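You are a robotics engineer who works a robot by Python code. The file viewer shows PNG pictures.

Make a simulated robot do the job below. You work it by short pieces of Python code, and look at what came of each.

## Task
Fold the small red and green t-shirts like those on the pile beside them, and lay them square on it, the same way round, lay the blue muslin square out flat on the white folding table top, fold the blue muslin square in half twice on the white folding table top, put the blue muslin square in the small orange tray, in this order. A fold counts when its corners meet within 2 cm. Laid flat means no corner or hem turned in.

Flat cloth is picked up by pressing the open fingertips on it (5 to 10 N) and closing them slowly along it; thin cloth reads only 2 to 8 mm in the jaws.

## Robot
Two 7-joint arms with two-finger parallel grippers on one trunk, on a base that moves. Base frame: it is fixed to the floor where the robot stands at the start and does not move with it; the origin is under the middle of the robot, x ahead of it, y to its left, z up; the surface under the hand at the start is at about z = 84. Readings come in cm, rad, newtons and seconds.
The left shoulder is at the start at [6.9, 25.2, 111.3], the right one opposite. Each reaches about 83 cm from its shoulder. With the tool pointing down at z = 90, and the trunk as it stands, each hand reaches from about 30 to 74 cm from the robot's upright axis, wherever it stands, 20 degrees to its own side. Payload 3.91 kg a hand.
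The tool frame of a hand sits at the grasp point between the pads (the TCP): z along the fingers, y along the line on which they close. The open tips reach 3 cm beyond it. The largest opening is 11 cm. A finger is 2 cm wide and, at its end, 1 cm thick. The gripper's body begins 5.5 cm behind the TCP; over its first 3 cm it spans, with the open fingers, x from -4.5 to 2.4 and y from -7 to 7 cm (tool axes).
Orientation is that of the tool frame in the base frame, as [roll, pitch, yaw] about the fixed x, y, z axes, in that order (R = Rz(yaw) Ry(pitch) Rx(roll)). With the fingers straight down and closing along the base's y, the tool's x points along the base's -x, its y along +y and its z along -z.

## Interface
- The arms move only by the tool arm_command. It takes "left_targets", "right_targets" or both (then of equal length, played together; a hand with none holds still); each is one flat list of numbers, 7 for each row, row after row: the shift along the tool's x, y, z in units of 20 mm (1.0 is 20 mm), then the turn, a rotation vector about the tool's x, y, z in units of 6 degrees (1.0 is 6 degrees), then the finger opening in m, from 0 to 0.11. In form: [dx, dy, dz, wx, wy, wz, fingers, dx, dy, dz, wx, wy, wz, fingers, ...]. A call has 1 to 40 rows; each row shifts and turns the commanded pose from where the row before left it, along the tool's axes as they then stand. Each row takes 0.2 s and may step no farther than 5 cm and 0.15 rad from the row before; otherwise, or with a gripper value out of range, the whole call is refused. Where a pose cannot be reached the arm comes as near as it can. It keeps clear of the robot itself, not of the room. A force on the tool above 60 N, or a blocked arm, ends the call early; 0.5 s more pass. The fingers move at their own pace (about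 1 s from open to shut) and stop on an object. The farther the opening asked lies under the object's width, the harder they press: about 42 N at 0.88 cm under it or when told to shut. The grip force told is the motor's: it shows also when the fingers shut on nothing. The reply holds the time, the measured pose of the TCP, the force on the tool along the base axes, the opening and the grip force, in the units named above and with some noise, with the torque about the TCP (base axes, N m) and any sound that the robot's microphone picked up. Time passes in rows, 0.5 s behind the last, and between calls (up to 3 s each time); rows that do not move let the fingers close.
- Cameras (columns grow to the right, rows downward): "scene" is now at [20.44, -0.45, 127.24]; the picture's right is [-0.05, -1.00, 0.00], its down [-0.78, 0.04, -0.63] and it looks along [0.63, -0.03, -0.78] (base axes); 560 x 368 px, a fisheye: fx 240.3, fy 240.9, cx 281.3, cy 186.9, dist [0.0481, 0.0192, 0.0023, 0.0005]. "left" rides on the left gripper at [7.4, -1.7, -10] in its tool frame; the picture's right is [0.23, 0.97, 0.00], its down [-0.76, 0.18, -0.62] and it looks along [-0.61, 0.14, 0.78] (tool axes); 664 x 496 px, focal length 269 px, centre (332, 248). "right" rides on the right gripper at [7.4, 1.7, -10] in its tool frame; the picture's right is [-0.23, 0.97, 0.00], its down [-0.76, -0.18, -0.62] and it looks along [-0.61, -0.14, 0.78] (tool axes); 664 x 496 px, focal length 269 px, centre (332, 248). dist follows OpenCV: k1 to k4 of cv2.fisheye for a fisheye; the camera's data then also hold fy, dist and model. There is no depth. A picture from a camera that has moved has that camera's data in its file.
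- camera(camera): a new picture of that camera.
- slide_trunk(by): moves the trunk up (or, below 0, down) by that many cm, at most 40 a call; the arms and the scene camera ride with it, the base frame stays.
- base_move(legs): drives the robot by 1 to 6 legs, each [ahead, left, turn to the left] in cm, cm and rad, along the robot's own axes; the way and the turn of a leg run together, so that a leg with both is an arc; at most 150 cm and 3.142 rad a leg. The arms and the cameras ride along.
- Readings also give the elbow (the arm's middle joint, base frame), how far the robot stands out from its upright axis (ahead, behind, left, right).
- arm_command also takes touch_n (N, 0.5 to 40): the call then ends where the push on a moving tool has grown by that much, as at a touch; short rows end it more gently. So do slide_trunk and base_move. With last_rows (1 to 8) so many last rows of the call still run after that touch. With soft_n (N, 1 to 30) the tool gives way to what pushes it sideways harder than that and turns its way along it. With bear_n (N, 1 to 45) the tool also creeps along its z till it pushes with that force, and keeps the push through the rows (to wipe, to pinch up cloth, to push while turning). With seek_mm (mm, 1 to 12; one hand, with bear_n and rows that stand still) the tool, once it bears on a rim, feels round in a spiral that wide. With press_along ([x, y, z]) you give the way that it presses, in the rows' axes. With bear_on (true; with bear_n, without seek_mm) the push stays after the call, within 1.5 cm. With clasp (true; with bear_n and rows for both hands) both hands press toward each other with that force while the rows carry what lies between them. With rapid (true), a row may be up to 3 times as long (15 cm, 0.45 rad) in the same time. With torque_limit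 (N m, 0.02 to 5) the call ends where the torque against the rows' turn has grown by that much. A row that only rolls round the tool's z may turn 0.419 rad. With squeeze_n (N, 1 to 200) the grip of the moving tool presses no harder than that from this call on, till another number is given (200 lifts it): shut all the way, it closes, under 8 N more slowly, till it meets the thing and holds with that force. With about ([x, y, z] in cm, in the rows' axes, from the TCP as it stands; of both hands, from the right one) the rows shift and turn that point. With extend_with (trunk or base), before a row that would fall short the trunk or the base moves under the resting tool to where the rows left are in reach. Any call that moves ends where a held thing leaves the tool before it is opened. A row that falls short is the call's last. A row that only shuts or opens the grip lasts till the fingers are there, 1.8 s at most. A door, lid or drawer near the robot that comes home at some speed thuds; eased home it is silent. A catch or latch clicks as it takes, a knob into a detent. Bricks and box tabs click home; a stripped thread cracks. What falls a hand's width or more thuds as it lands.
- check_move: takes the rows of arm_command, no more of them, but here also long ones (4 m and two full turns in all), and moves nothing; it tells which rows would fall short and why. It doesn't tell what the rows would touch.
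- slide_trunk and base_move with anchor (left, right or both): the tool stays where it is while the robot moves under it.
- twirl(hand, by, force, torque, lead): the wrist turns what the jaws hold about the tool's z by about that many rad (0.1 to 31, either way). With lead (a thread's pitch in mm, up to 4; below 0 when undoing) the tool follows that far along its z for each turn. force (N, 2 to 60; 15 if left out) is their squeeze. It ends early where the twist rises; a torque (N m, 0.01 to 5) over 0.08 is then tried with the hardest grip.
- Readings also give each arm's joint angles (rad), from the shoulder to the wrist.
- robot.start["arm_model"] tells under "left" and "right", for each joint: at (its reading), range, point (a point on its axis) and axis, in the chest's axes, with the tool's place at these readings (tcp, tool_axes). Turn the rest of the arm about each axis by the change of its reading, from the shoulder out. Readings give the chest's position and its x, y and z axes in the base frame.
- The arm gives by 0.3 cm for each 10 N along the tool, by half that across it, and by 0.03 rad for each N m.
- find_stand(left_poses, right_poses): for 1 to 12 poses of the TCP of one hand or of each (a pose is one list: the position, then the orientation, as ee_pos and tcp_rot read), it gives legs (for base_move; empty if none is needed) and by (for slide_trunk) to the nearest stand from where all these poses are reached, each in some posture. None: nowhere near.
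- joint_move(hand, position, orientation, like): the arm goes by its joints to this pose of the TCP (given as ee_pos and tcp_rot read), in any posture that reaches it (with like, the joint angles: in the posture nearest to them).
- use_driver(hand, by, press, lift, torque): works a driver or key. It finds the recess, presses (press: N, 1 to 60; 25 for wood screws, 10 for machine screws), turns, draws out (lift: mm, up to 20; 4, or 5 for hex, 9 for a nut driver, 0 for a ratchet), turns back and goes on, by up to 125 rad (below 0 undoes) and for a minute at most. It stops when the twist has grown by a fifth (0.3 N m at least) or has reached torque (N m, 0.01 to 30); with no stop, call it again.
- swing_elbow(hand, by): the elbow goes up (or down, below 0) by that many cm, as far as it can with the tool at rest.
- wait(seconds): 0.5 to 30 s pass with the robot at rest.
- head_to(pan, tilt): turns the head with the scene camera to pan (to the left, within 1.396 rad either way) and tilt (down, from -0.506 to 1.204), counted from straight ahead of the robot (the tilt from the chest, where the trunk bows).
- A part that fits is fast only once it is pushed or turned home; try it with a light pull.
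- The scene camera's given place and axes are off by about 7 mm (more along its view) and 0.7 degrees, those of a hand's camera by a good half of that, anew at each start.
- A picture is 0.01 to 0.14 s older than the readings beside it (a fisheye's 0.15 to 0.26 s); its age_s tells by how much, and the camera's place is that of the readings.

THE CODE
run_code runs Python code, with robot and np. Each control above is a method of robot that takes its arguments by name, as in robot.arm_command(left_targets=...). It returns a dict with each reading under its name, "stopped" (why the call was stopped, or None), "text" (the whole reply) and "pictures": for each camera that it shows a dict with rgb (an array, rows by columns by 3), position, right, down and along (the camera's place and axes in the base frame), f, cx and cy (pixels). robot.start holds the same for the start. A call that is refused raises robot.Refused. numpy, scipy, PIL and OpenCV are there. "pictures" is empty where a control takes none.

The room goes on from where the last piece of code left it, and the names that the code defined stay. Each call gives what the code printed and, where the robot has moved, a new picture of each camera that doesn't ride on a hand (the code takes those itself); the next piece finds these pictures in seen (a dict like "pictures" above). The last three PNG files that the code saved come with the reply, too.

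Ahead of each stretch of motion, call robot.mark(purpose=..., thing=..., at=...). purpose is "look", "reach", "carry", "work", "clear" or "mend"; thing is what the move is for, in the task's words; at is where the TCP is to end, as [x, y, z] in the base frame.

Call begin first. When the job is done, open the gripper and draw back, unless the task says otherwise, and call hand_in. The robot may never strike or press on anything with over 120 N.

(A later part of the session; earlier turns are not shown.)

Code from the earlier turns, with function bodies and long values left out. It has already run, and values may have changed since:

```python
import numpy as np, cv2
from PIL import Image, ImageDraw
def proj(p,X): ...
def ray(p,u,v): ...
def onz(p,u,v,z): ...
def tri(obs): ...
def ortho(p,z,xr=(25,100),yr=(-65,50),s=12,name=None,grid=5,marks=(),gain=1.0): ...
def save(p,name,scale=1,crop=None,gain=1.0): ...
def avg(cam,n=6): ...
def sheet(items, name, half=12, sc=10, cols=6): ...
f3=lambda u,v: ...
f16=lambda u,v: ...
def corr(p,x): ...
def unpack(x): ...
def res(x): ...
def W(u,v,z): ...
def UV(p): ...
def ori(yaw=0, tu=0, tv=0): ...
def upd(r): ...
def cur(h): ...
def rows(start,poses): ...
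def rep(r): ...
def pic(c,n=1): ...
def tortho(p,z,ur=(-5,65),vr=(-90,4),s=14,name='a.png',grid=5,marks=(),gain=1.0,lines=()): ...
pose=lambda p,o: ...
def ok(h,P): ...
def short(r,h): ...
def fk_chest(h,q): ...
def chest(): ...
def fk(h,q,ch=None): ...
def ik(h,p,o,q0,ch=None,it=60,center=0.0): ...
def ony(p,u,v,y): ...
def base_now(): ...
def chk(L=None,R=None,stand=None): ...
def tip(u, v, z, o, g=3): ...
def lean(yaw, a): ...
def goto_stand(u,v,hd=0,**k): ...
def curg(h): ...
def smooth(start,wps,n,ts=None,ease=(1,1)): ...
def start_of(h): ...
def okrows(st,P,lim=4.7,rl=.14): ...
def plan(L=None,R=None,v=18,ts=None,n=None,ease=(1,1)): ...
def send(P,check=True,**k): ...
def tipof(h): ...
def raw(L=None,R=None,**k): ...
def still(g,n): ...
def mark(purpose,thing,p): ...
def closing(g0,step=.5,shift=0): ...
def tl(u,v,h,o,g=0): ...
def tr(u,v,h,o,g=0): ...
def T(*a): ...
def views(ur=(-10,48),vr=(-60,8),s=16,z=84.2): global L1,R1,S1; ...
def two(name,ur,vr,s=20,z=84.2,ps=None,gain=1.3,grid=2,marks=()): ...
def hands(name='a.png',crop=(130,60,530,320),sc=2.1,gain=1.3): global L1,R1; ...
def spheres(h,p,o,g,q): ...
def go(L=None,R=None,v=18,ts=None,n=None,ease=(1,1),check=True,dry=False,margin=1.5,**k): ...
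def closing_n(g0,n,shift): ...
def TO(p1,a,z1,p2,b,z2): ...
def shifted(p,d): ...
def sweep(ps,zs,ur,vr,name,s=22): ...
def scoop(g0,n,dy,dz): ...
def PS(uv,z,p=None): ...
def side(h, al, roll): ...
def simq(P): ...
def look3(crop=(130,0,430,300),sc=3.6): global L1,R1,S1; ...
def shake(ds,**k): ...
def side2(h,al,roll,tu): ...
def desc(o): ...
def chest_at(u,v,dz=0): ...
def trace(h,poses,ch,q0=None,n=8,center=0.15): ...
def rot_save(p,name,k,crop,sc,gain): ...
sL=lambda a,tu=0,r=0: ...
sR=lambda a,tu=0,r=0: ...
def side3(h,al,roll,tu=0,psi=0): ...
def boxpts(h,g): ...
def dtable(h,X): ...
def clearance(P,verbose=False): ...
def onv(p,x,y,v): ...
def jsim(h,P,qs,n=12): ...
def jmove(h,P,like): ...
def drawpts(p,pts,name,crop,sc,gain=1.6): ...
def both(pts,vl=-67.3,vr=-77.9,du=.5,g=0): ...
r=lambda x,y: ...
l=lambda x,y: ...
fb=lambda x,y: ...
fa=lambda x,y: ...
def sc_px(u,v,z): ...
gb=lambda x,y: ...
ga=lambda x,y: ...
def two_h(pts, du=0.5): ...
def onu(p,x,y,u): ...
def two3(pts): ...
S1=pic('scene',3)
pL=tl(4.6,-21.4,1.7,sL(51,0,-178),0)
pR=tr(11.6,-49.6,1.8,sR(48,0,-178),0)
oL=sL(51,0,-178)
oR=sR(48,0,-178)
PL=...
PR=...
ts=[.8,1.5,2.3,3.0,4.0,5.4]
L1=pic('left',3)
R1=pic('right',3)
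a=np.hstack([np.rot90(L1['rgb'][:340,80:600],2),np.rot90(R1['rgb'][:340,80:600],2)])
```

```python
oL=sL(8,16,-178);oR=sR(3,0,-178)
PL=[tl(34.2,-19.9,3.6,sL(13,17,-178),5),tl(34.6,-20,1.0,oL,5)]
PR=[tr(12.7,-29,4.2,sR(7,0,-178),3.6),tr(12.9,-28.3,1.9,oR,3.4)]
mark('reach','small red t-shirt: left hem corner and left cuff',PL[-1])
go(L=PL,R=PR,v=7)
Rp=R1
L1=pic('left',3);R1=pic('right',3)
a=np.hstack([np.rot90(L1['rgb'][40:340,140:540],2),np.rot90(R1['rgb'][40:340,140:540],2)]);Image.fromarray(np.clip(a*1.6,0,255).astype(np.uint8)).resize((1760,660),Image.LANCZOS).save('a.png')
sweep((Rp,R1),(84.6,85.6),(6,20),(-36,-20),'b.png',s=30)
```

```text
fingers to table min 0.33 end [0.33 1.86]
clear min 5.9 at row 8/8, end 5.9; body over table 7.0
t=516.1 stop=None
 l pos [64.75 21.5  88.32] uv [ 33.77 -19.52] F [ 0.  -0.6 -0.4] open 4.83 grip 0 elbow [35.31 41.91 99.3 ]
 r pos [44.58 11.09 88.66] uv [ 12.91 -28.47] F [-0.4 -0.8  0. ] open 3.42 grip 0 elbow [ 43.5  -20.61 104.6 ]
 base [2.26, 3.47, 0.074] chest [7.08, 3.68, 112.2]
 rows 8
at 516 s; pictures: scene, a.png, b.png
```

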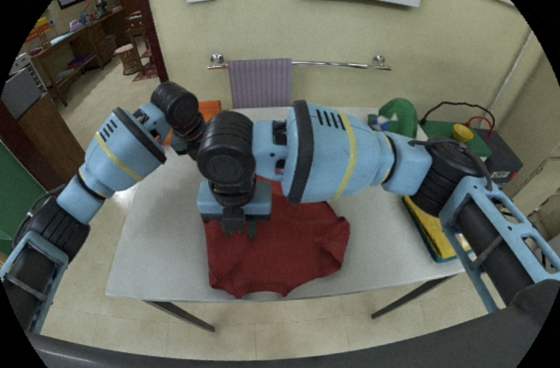

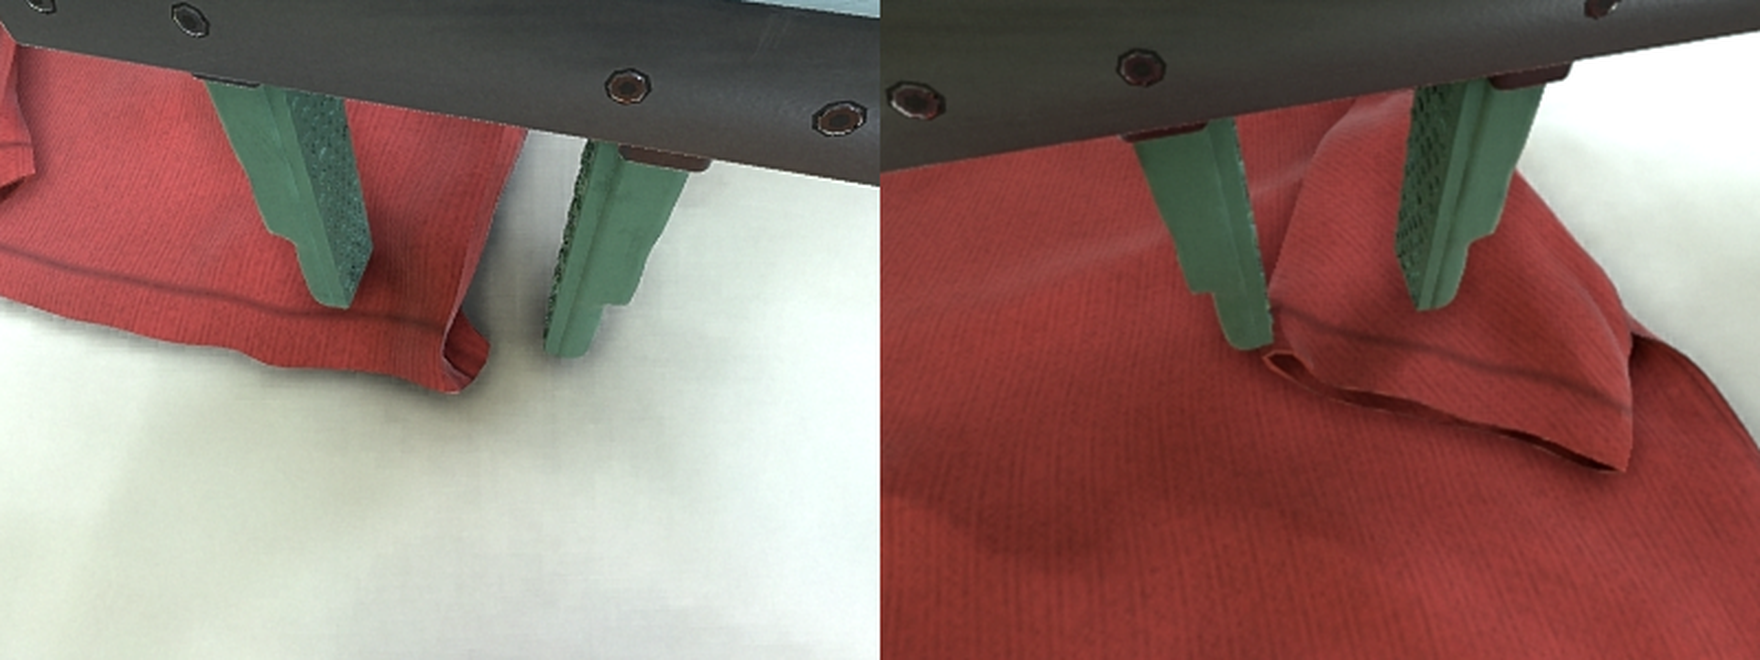

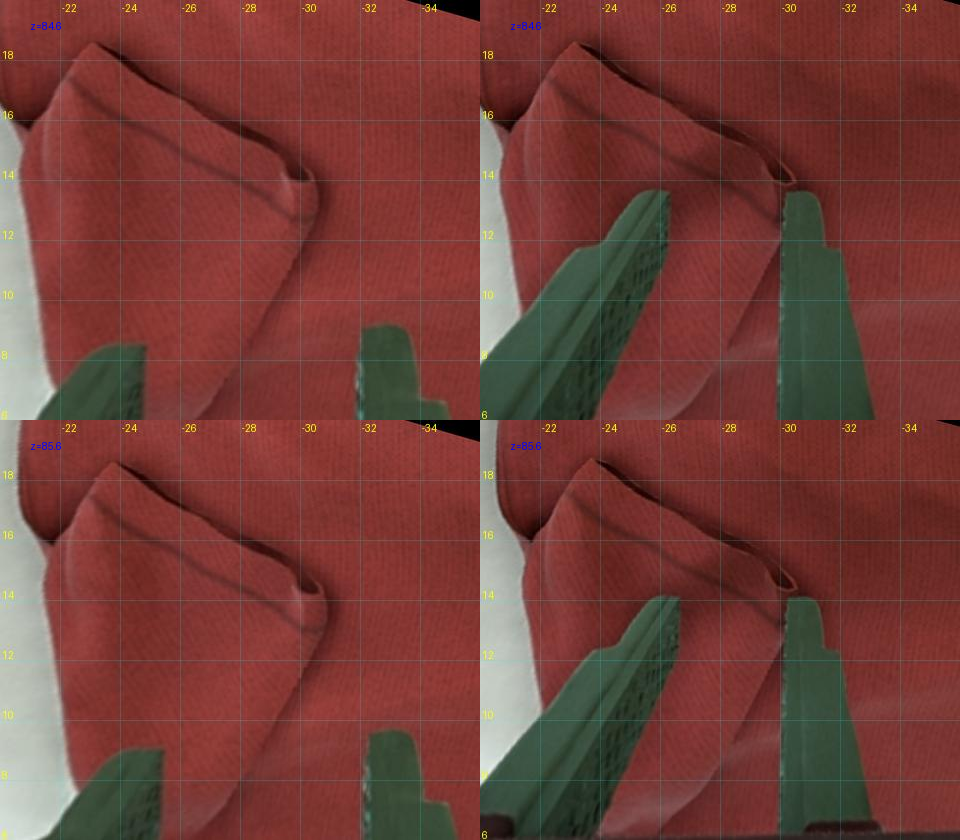

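```python
PL=[tl(34.8,-20,.9,oL,4.2),tl(34.8,-20,.75,oL,2.4),tl(34.8,-20,.65,oL,.7),tl(34.8,-20,.7,oL,0),tl(34.8,-20,.7,oL,0)]
PR=[tr(12.9,-28.9,1.05,oR,3.8),tr(12.9,-28.6,.95,oR,2.2),tr(12.9,-28.4,1.0,oR,.7),tr(12.9,-28.4,1.05,oR,0),tr(12.9,-28.4,1.05,oR,0)]
go(L=PL,R=PR,ts=[.6,1.2,1.8,2.1,2.5])
mark('work','small red t-shirt: fold the left side in',tr(9.8,-36.5,2,oR))
go(L=[tl(34.8,-21.2,4.2,sL(2,17,-178),0)],R=[tr(11.2,-28.6,7.5,sR(10,0,-178),0)],v=8)
L1=pic('left',3);R1=pic('right',3);S1=pic('scene',3)
a=np.hstack([np.rot90(L1['rgb'][0:340,120:560],2),np.rot90(R1['rgb'][0:340,120:560],2)]);Image.fromarray(np.clip(a*1.6,0,255).astype(np.uint8)).resize((1760,680),Image.LANCZOS).save('a.png')
tortho(S1,84.4,name='d.png',ur=(-6,42),vr=(-56,-8),s=16,gain=1.4)
```

```text
fingers to table min 0.29 end [0.39 1.1 ]
clear min 6.0 at row 3/3, end 6.0; body over table 6.6
t=517.9 stop=None
 l pos [65.01 21.42 88.1 ] uv [ 34.02 -19.61] F [ 0.  -0.5  0.4] open 0.28 grip 39 elbow [35.41 41.59 99.29]
 r pos [44.55 10.99 87.85] uv [ 12.88 -28.57] F [-0.4 -1.  -0.2] open 0.00 grip 29 elbow [ 43.39 -20.7  104.08]
 base [2.26, 3.47, 0.074] chest [7.07, 3.68, 112.2]
 rows 3
fingers to table min 0.73 end [3.97 7.42]
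clear min 6.0 at row 1/6, end 6.9; body over table 7.0
t=519.4 stop=None
 l pos [64.96 19.97 91.58] uv [ 33.87 -21.06] F [ 0.1 -0.7 -0.3] open 0.28 grip 39 elbow [ 37.    39.8  101.61]
 r pos [42.87 10.2  94.27] uv [ 11.14 -29.23] F [-0.5 -0.7 -0.3] open 0.00 grip 30 elbow [ 43.61 -23.1  105.8 ]
 base [2.26, 3.47, 0.074] chest [7.08, 3.67, 112.2]
 rows 6
at 520 s; pictures: scene, a.png, d.png
```

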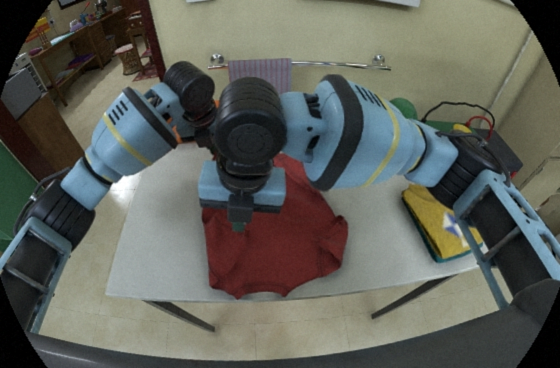

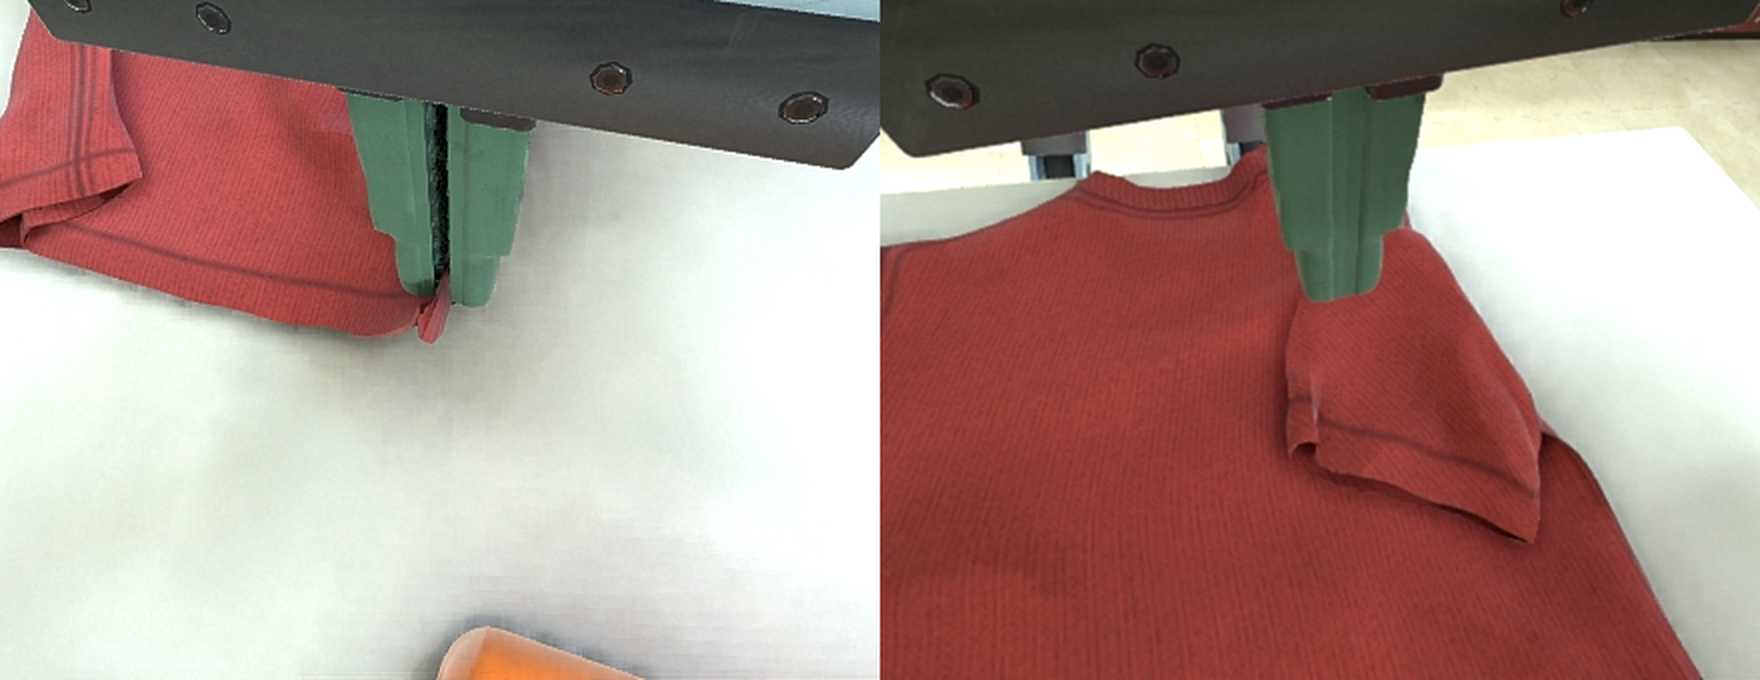

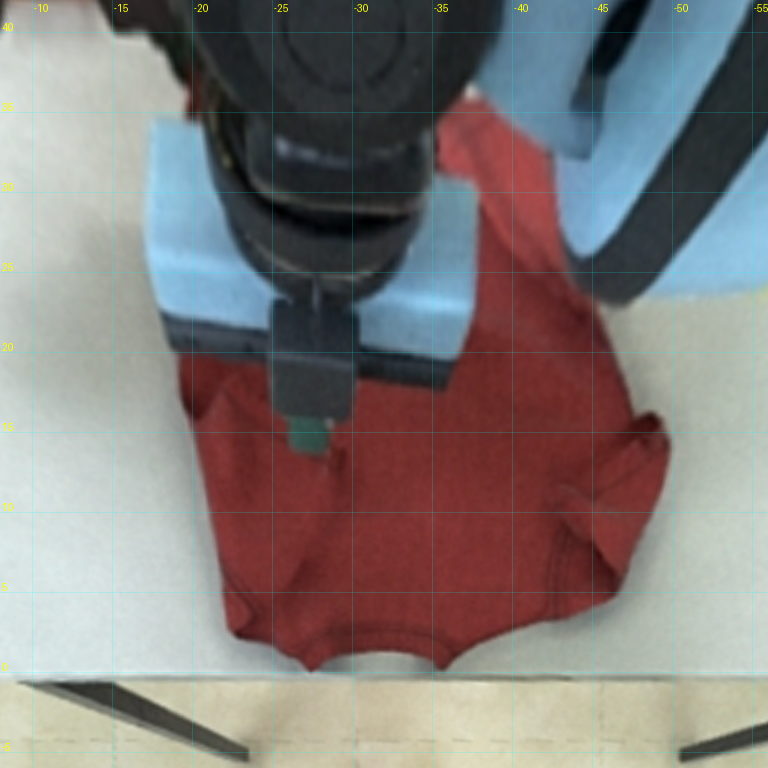

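```python
oR=sR(0,0,-178)
P=[tr(12.4,-27.8,4.5,sR(4,0,-178),3),tr(13.1,-27.3,1.9,oR,3.4)]
mark('mend','small red t-shirt: pinch the left cuff again',P[-1])
go(R=P,ts=[.7,1.4])
print(desc(cur('right')[1]))
r=raw(R=still(3.4,6)+closing_n(3.4,6,.6),bear_n=5)
R1=pic('right',3);rot_save(R1,'b.png',180,(140,40,540,340),2.4,1.6)
```

```text
fingers to table min 2.00 end [2.]
clear min 3.0 at row 3/3, end 3.0; body over table 10.5
t=520.6 stop=None
 l pos [64.96 19.98 91.59] uv [ 33.87 -21.05] F [-0.1 -0.8 -0.3] open 0.28 grip 40 elbow [ 37.    39.8  101.51]
 r pos [44.63 12.35 88.67] uv [ 13.05 -27.21] F [-0.5 -0.7 -0.1] open 3.42 grip 0 elbow [ 43.5  -18.39 105.2 ]
 base [2.26, 3.47, 0.074] chest [7.06, 3.7, 112.2]
 rows 3
x[ 1.   -0.04  0.  ] y[-0.04 -1.    0.  ] z[ 0. -0. -1.]
t=523.5 stop=None
 l pos [64.94 19.99 91.57] uv [ 33.85 -21.04] F [ 0.1 -0.7 -0.4] open 0.28 grip 39 elbow [ 37.    39.8  101.51]
 r pos [44.7  11.39 87.23] uv [ 13.05 -28.18] F [-0.5  0.9  4.6] open 0.23 grip 42 elbow [ 43.36 -19.6  104.29]
 base [2.26, 3.47, 0.074] chest [7.04, 3.7, 112.2]
 tips [ 34.73 -21.13  88.7 ] [ 13.07 -28.15  84.23]
at 524 s; pictures: scene, b.png
```

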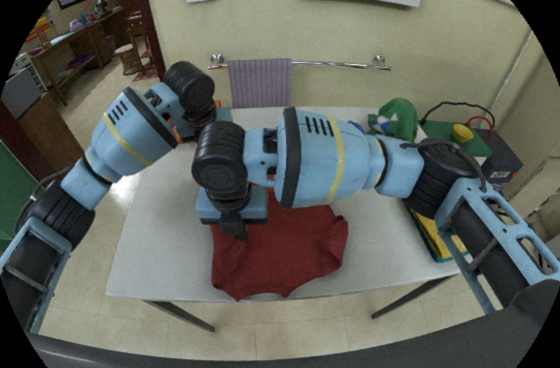

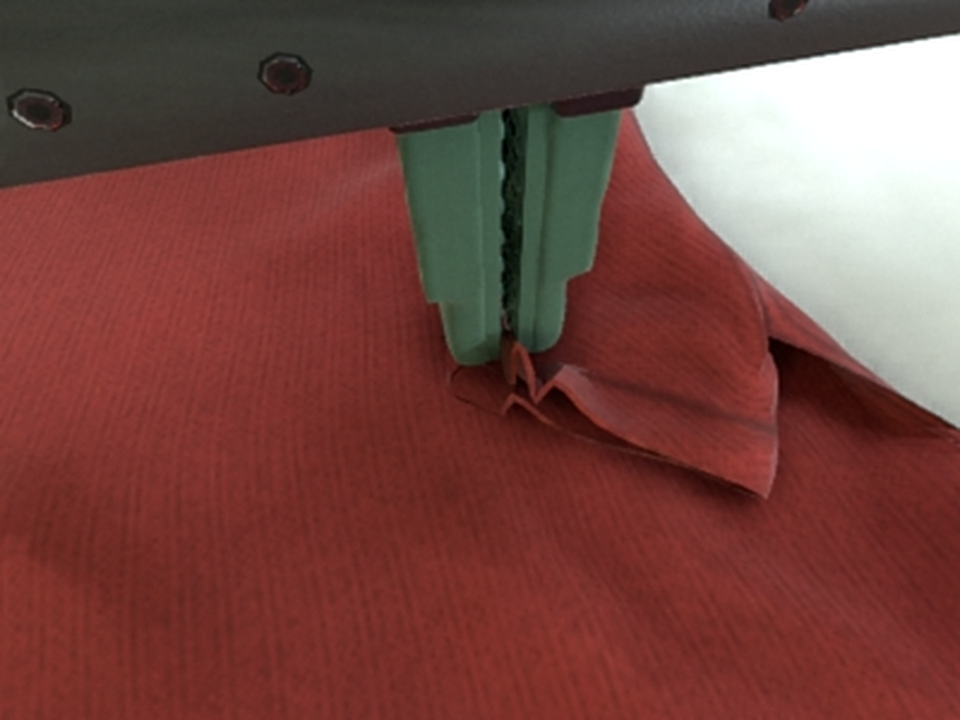

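```python
PL=[tl(34.9,-21.8,4.5,sL(0,17,-178),0),tl(35.1,-24,5.3,sL(-8,17,-178),0),tl(35.3,-26.8,4.1,sL(-17,17,-178),0),tl(35.4,-28.1,1.8,sL(-24,17,-178),0)]
PR=[tr(12,-27.8,6,sR(8,0,-178),0),tr(11.2,-28,11,sR(18,0,-178),0),tr(10.4,-32.4,8.4,sR(30,0,-178),0),tr(10,-35.6,2.5,sR(40,0,-178),0)]
go(L=PL,R=PR,ts=[.9,1.9,2.9,4.0],dry=True)
```

```text
fingers to table min 1.22 end [1.22 1.94]
clear min 2.7 at row 5/10, end 7.8; body over table 4.6
  every row is in reach
at 524 s; pictures: scene
```

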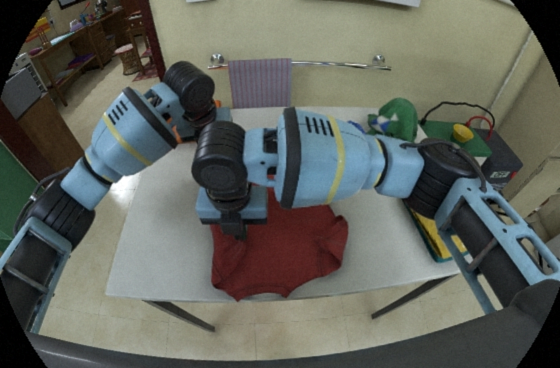

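```python
PR=[tr(12,-27.8,6,sR(12,7,-178),0),tr(11.2,-28,11,sR(22,11,-178),0),tr(10.4,-32.4,8.4,sR(32,10,-178),0),tr(10,-35.6,2.6,sR(40,6,-178),0)]
mark('work','small red t-shirt: fold the left side in',PR[-1])
go(L=PL,R=PR,ts=[.9,1.9,2.9,4.0],n=18)
L1=pic('left',3);R1=pic('right',3);S1=pic('scene',3)
a=np.hstack([np.rot90(L1['rgb'][0:340,120:560],2),np.rot90(R1['rgb'][0:340,120:560],2)]);Image.fromarray(np.clip(a*1.6,0,255).astype(np.uint8)).resize((1760,680),Image.LANCZOS).save('a.png')
tortho(S1,84.6,name='d.png',ur=(-6,42),vr=(-56,-8),s=18,gain=1.5,grid=2)
```

```text
fingers to table min 1.06 end [1.22 1.98]
clear min 3.9 at row 1/18, end 8.3; body over table 4.3
t=527.5 stop=None
 l pos [66.27 11.76 88.88] uv [ 34.59 -29.34] F [-0.5 -0.6  0.2] open 0.25 grip 39 elbow [ 39.39  24.99 104.5 ]
 r pos [42.13  1.71 88.57] uv [  9.8  -37.65] F [-0.2 -0.7 -0.3] open 0.23 grip 42 elbow [ 35.1  -40.31  98.39]
 base [2.26, 3.47, 0.074] chest [7.07, 3.68, 112.11]
 rows 18
at 528 s; pictures: scene, a.png, d.png
```

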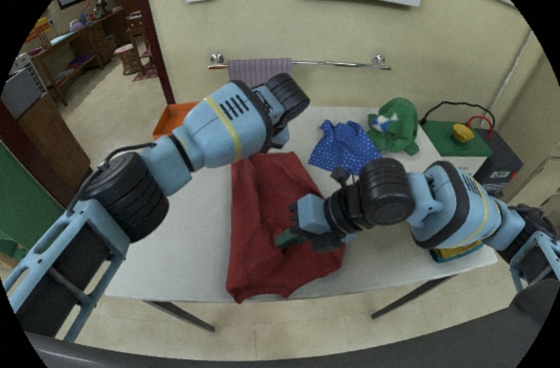

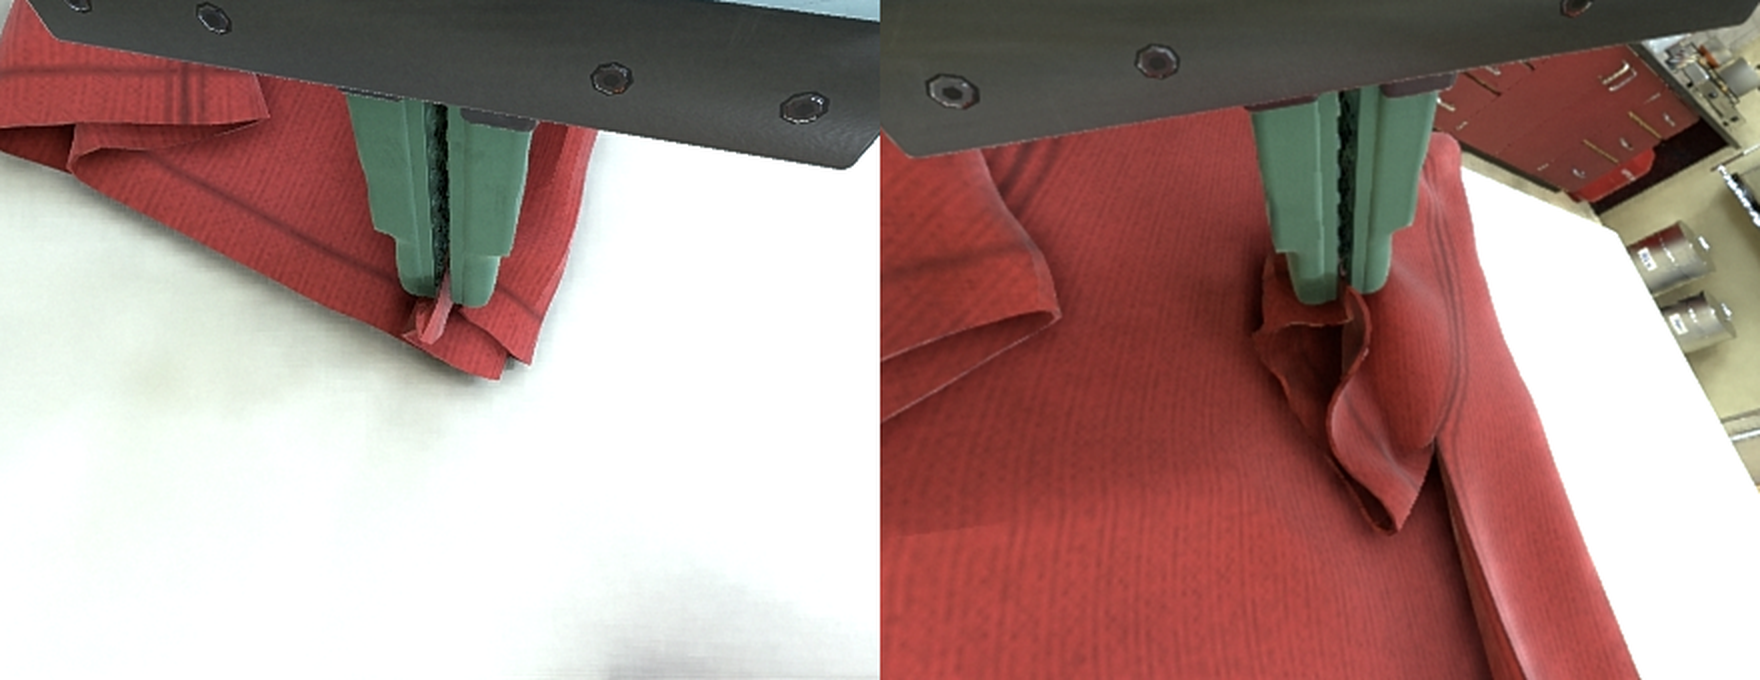

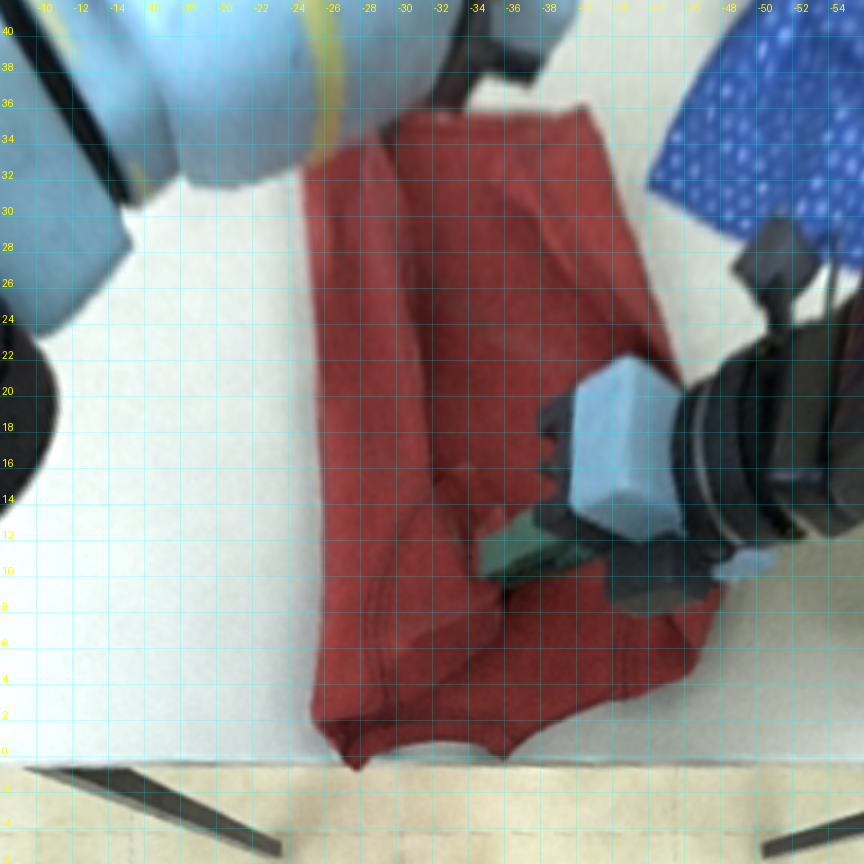

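```python
PL=[tl(35.4,-28.0,1.5,sL(-24,17,-178),0),tl(35.4,-27.9,1.9,sL(-24,17,-178),2.2),tl(37.5,-28.2,5.5,sL(-18,17,-178),2.6),tl(30,-22,10,sL(5,17,-178),3.2),tl(14,-25,10,sL(22,17,-178),3.4),tl(11,-40,8,sL(24,18,-178),3.4)]
PR=[tr(10,-34.9,1.9,sR(40,6,-178),0),tr(10,-34.9,2.4,sR(40,6,-178),2.2),tr(10,-37,6.5,sR(36,6,-178),2.8),tr(18,-44,10,sR(30,8,-178),3.6),tr(30,-43,10,sR(26,12,-178),4.2),tr(32.5,-38.5,8,sR(26,14,-178),4.4)]
ts=[.6,1.4,2.3,3.4,4.6,6]
go(L=PL,R=PR,ts=ts,dry=True)
```

```text
fingers to table min 0.82 end [6.73 6.49]
clear min 8.1 at row 3/31, end 8.7; body over table 3.6
  every row is in reach
at 528 s; pictures: scene
```

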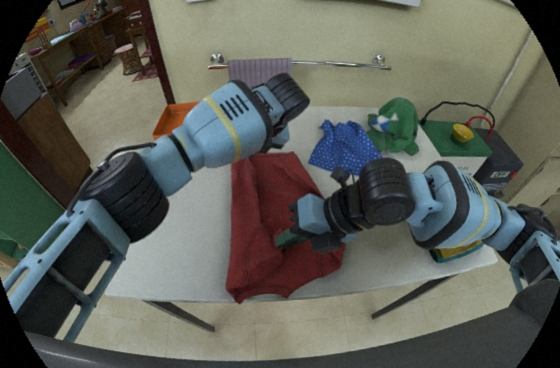

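```python
mark('clear','small red t-shirt: let go of the left side',PR[2])
go(L=PL[:4],R=PR[:4],ts=ts[:4],ease=(1,0))
S1=pic('scene',4);tortho(S1,84.8,name='d.png',ur=(-6,42),vr=(-56,-8),s=18,gain=1.5,grid=2)
La=pic('left',2);Ra=pic('right',2)
mark('reach','small red t-shirt: right hem corner and right cuff',PR[-1])
go(L=PL[4:],R=PR[4:],ts=[1.2,2.6],ease=(0,1))
L1=pic('left',3);R1=pic('right',3)
a=np.hstack([np.rot90(L1['rgb'][0:340,80:600],2),np.rot90(R1['rgb'][0:340,80:600],2)]);Image.fromarray(np.clip(a*1.6,0,255).astype(np.uint8)).resize((1768,578),Image.LANCZOS).save('a.png')
sweep((L1,R1,Ra),(85.6,),(-2,42),(-52,-20),'b.png',s=17)
```

```text
fingers to table min 0.82 end [9.57 8.58]
clear min 8.1 at row 3/16, end 15.3; body over table 3.6
t=533.7 stop=None
 l pos [60.24 18.95 97.38] uv [ 29.09 -21.74] F [ 0.4 -0.6 -0.4] open 3.05 grip 0 elbow [ 36.6   42.3  103.71]
 r pos [50.52 -5.49 96.36] uv [ 17.66 -45.43] F [-0.2 -0.8  0. ] open 3.62 grip 0 elbow [ 36.11 -41.91 104.61]
 base [2.27, 3.46, 0.074] chest [7.06, 3.7, 112.26]
 rows 16
fingers to table min 6.49 end [6.73 6.49]
clear min 8.7 at row 15/15, end 8.7; body over table 5.7
t=537.1 stop=None
 l pos [42.61  0.62 95.21] uv [ 10.2  -38.77] F [ 0.5 -0.7 -0.6] open 3.35 grip 0 elbow [36.69 35.49 97.7 ]
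 r pos [64.29  1.1  94.48] uv [ 31.86 -39.83] F [-0.3 -1.  -0.4] open 4.22 grip 0 elbow [ 41.99 -31.19 104.91]
 base [2.26, 3.47, 0.074] chest [7.06, 3.7, 112.19]
 rows 15
at 537 s; pictures: scene, d.png, a.png, b.png
```

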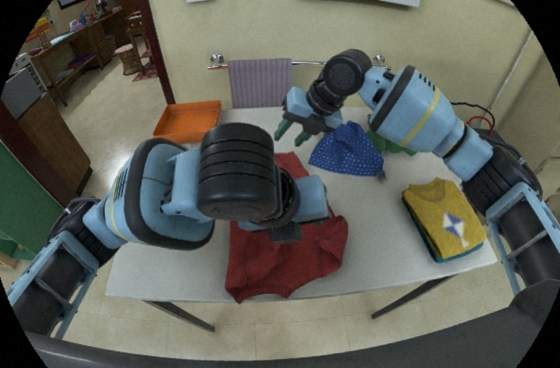

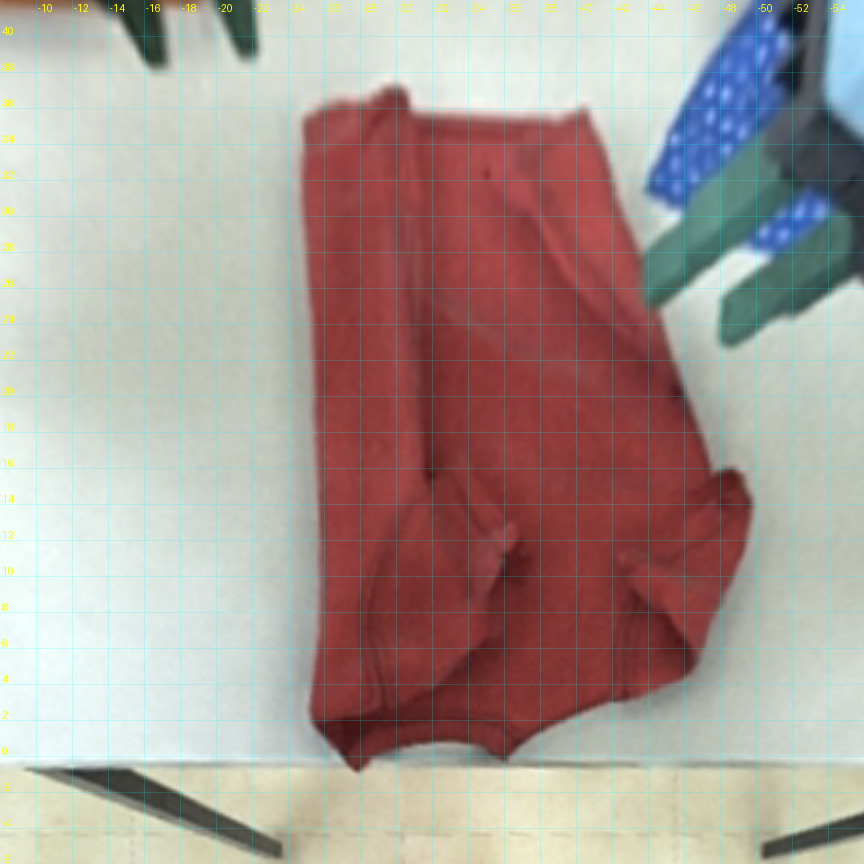

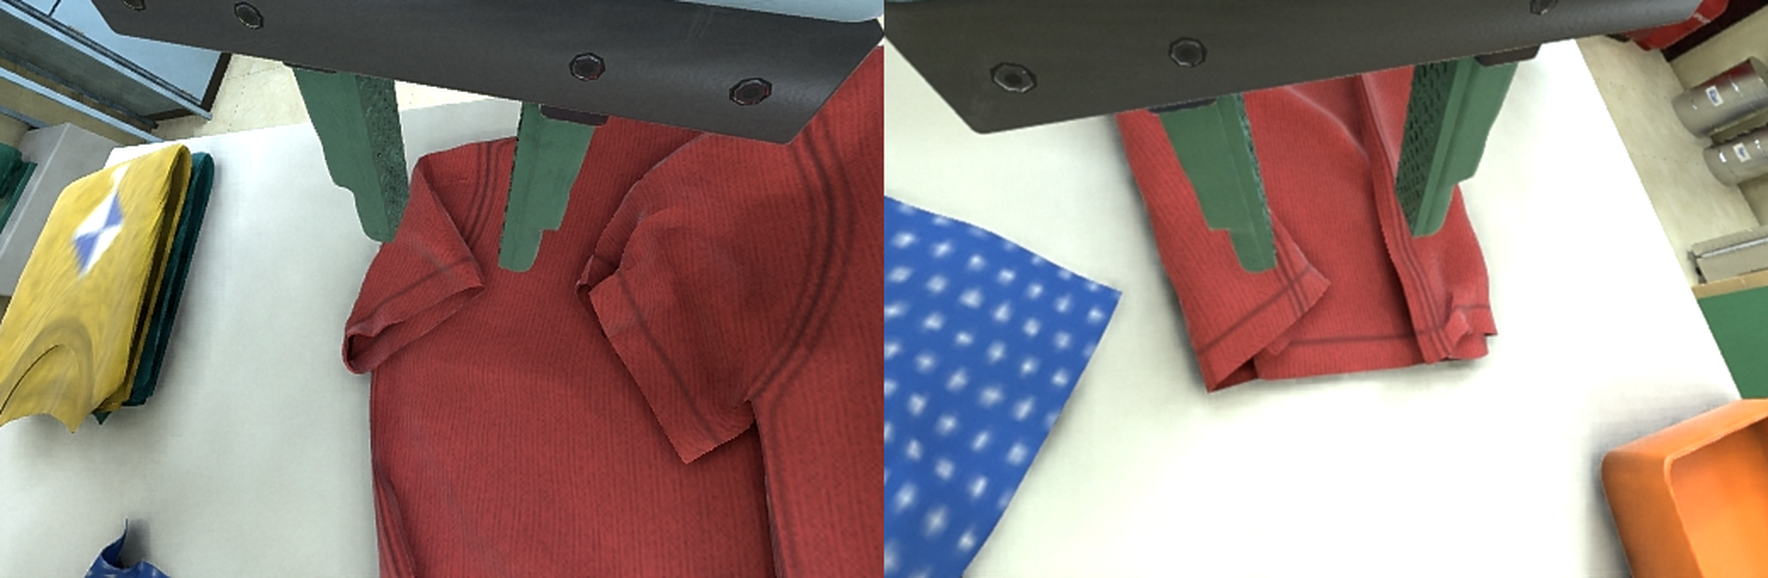

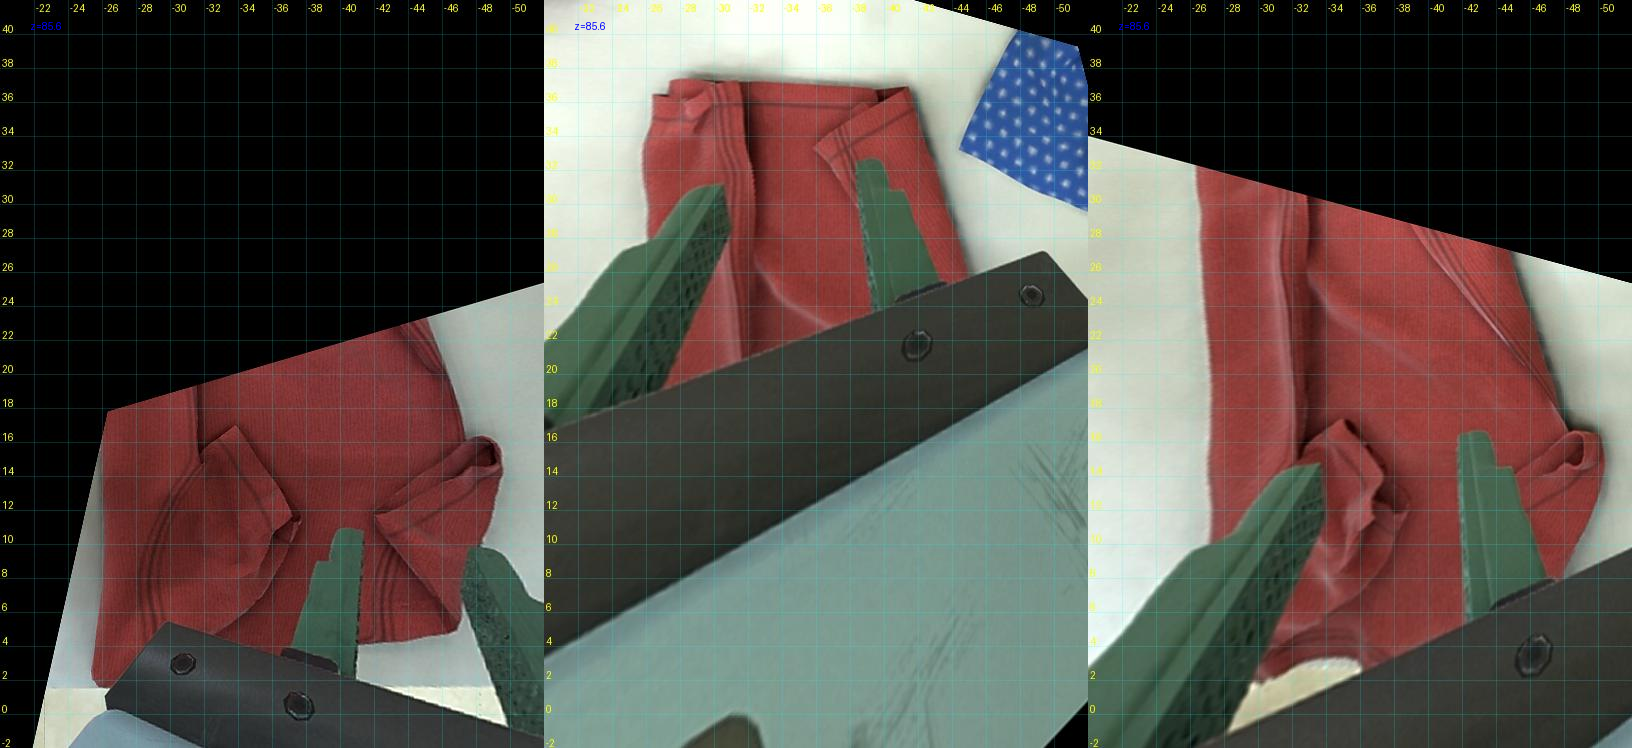

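```python
oL=sL(6,14,-178);oR=sR(3,10,-178)
PL=[tl(11.3,-42.8,4.6,sL(12,16,-178),3.6),tl(11.6,-43.7,2.2,oL,3.6)]
PR=[tr(33.0,-37.6,4.6,sR(12,12,-178),4),tr(33.3,-37.3,2.2,oR,4)]
go(L=PL,R=PR,v=7,dry=True)
```

```text
fingers to table min 1.75 end [1.75 1.96]
clear min 1.2 at row 8/8, end 1.2; body over table 6.9
  every row is in reach
at 537 s; pictures: scene
```

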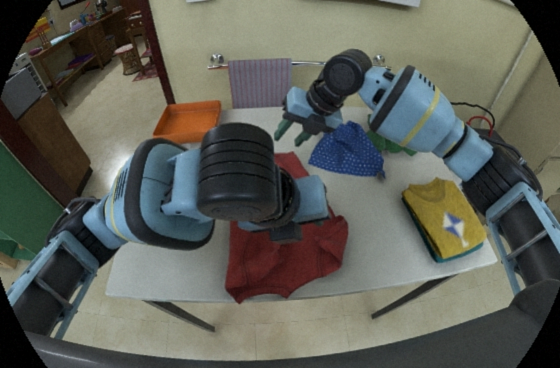

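```python
oL=side3('left',1,-178,24,-20);oR=side3('right',1,-178,13,-28)
print(desc(oL),desc(oR))
PL=[tl(11.0,-42.8,4.6,side3('left',10,-178,21,-12),3.6),tl(11.15,-43.6,2.2,oL,3.6)]
PR=[tr(33.3,-37.6,4.6,side3('right',10,-178,13,-17),4),tr(33.8,-37.3,2.2,oR,4)]
go(L=PL,R=PR,v=7,dry=True)
```

```text
x[ 0.87 -0.28  0.41] y[-0.32 -0.95  0.03] z[ 0.38 -0.16 -0.91] x[0.88 0.43 0.22] y[ 0.44 -0.9  -0.02] z[ 0.19  0.12 -0.97]
fingers to table min 1.81 end [1.81 2.  ]
clear min 2.0 at row 8/8, end 2.0; body over table 7.0
  every row is in reach
at 537 s; pictures: scene
```

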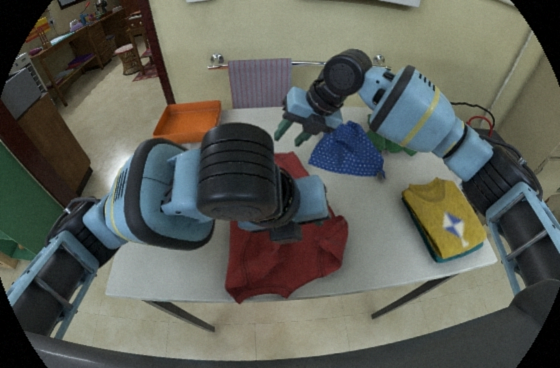

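```python
mark('reach','small red t-shirt: right hem corner',PR[-1])
go(R=PR,v=7)
R1=pic('right',3);rot_save(R1,'b.png',180,(140,40,540,340),2.4,1.6)
```

```text
fingers to table min 2.00 end [2.]
clear min 6.7 at row 6/6, end 6.7; body over table 9.4
t=538.8 stop=None
 l pos [42.58  0.64 95.22] uv [ 10.18 -38.75] F [ 0.4 -0.8 -0.5] open 3.35 grip 0 elbow [36.69 35.49 97.7 ]
 r pos [65.44  3.35 88.94] uv [ 33.17 -37.67] F [-0.1 -1.  -0.1] open 3.92 grip 0 elbow [ 43.63 -24.09 106.09]
 base [2.26, 3.47, 0.074] chest [7.05, 3.7, 112.19]
 rows 6
at 539 s; pictures: scene, b.png
```

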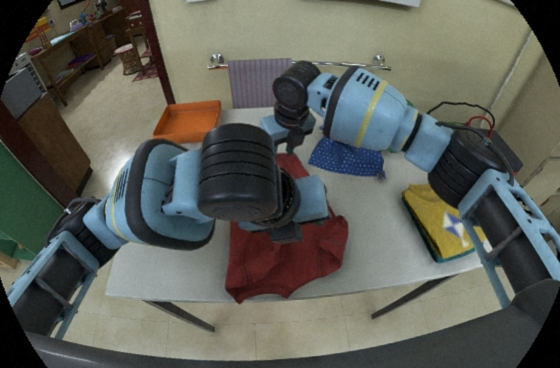

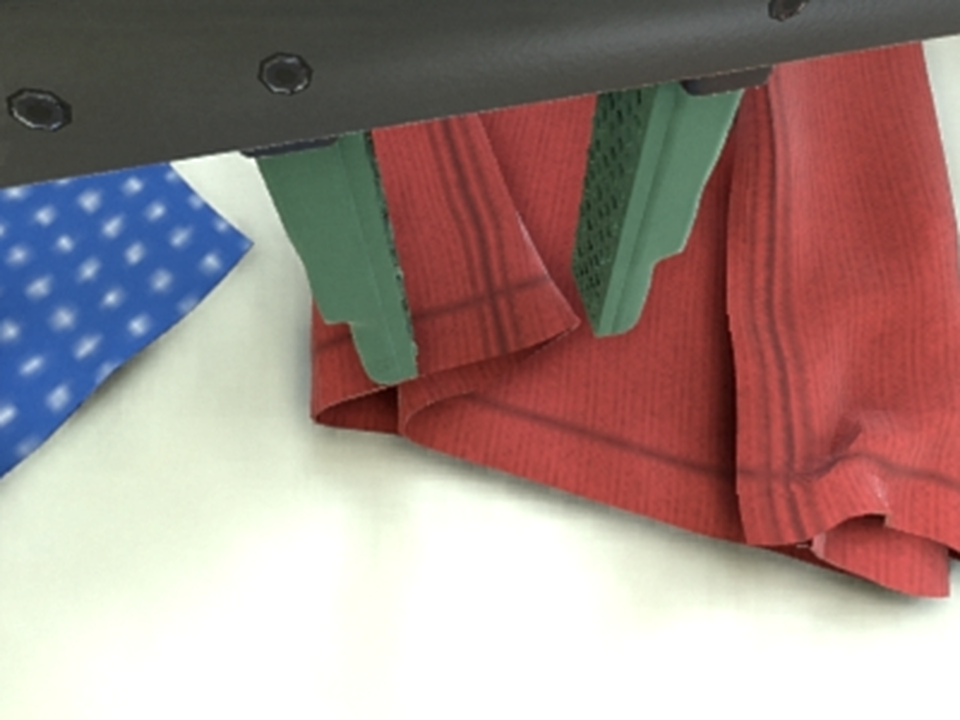

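```python
rows_=[[-.2,0,0,0,0,0,.04],[-.15,0,0,0,0,0,.04]]+still(4,5)+closing_n(4,6,-.6)
r=raw(R=rows_,bear_n=5)
R1=pic('right',3);rot_save(R1,'b.png',180,(140,40,540,340),2.4,1.6)
```

```text
t=542.1 stop=None
 l pos [42.53  0.63 95.27] uv [ 10.12 -38.76] F [ 0.4 -0.7 -0.6] open 3.35 grip 0 elbow [36.69 35.49 97.7 ]
 r pos [64.65  4.26 87.29] uv [ 32.45 -36.71] F [-0.1 -1.8  5.8] open 0.65 grip 6 elbow [ 43.5  -23.59 105.09]
 base [2.26, 3.47, 0.074] chest [7.01, 3.7, 112.19]
 tips [ 10.95 -39.99  92.66] [ 33.04 -36.34  84.37]
at 542 s; pictures: scene, b.png
```

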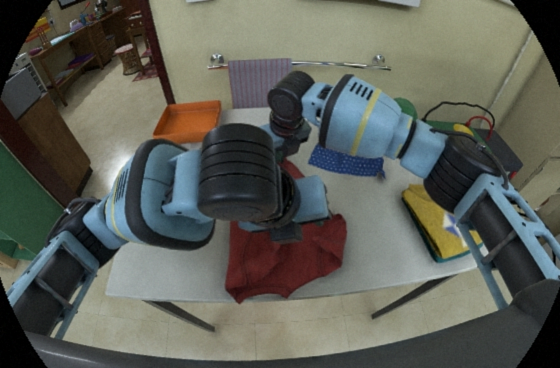

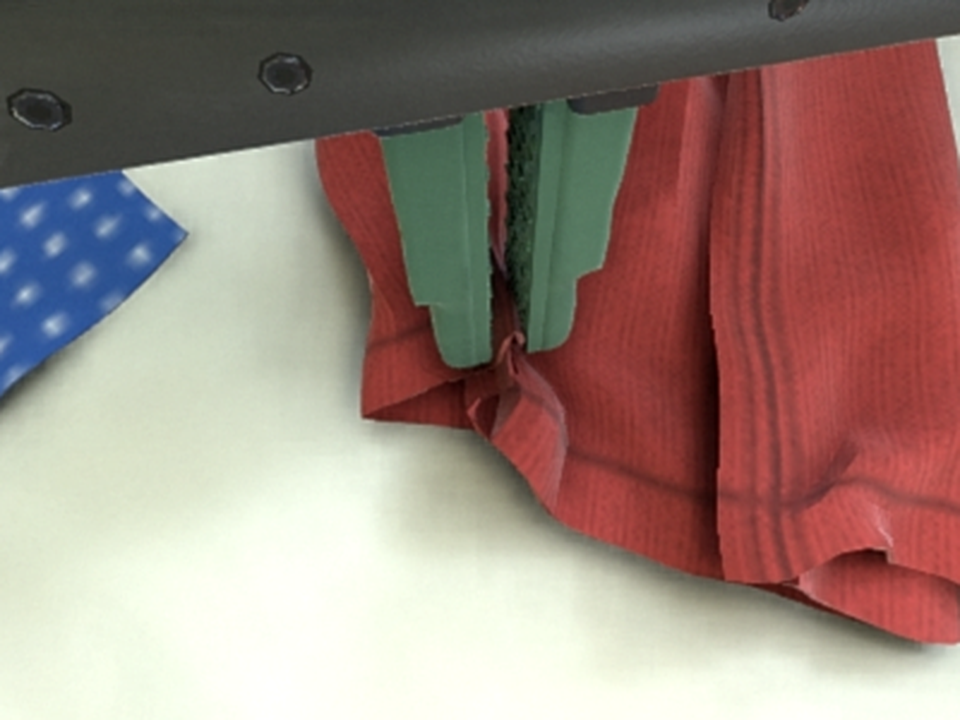

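```python
o=cur('right')[1]
P=[tr(33.1,-36.4,.9,o,1.6),tr(33.2,-36.7,1.25,o,3.0),tr(33.2,-36.7,1.25,o,3.0)]
mark('mend','small red t-shirt: free the back layer from the pinch',P[-1])
go(R=P,ts=[.5,1.0,1.3])
R1=pic('right',3);rot_save(R1,'b.png',180,(140,40,540,340),2.4,1.6)
```

```text
fingers to table min 0.64 end [1.06]
clear min 5.7 at row 1/3, end 5.9; body over table 8.0
t=542.9 stop=None
 l pos [42.57  0.65 95.26] uv [ 10.17 -38.74] F [ 0.5 -0.7 -0.5] open 3.35 grip 0 elbow [36.69 35.49 97.7 ]
 r pos [64.86  3.94 87.65] uv [ 32.63 -37.04] F [-0.2 -1.  -0.3] open 2.98 grip 0 elbow [ 43.5  -23.7  105.28]
 base [2.26, 3.47, 0.074] chest [7.06, 3.71, 112.19]
 rows 3
at 543 s; pictures: scene, b.png
```

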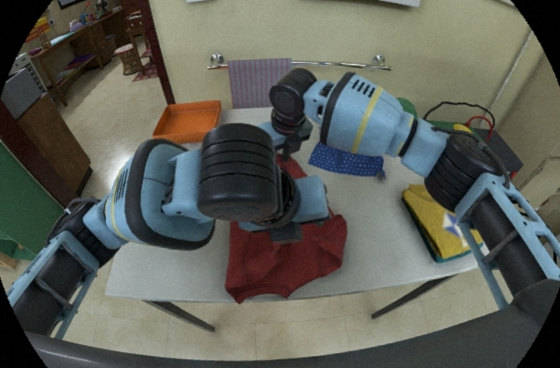

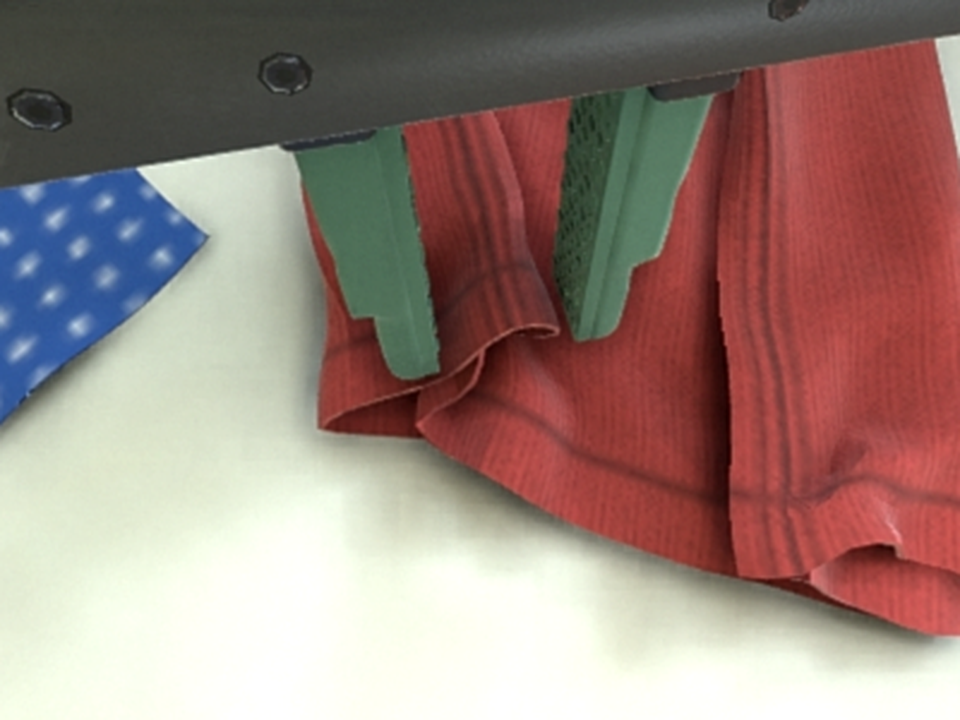

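```python
P=[tr(33.3,-37.0,1.35,o,1.8),tr(33.45,-37.3,1.45,o,.7),tr(33.5,-37.4,1.5,o,0),tr(33.5,-37.4,1.5,o,0)]
go(R=P,ts=[.5,1.0,1.3,1.9],n=9)
R1=pic('right',3);rot_save(R1,'b.png',180,(140,40,540,340),2.4,1.6)
```

```text
fingers to table min 0.84 end [1.35]
clear min 6.0 at row 1/9, end 6.5; body over table 8.2
t=545.3 stop=None
 l pos [42.56  0.64 95.25] uv [ 10.16 -38.75] F [ 0.6 -0.6 -0.5] open 3.35 grip 0 elbow [36.69 35.49 97.7 ]
 r pos [65.13  3.2  88.25] uv [ 32.85 -37.8 ] F [-0.4 -0.9 -0.3] open 0.40 grip 43 elbow [ 43.51 -24.5  105.5 ]
 base [2.26, 3.47, 0.074] chest [7.06, 3.71, 112.19]
 rows 9
at 545 s; pictures: scene, b.png
```

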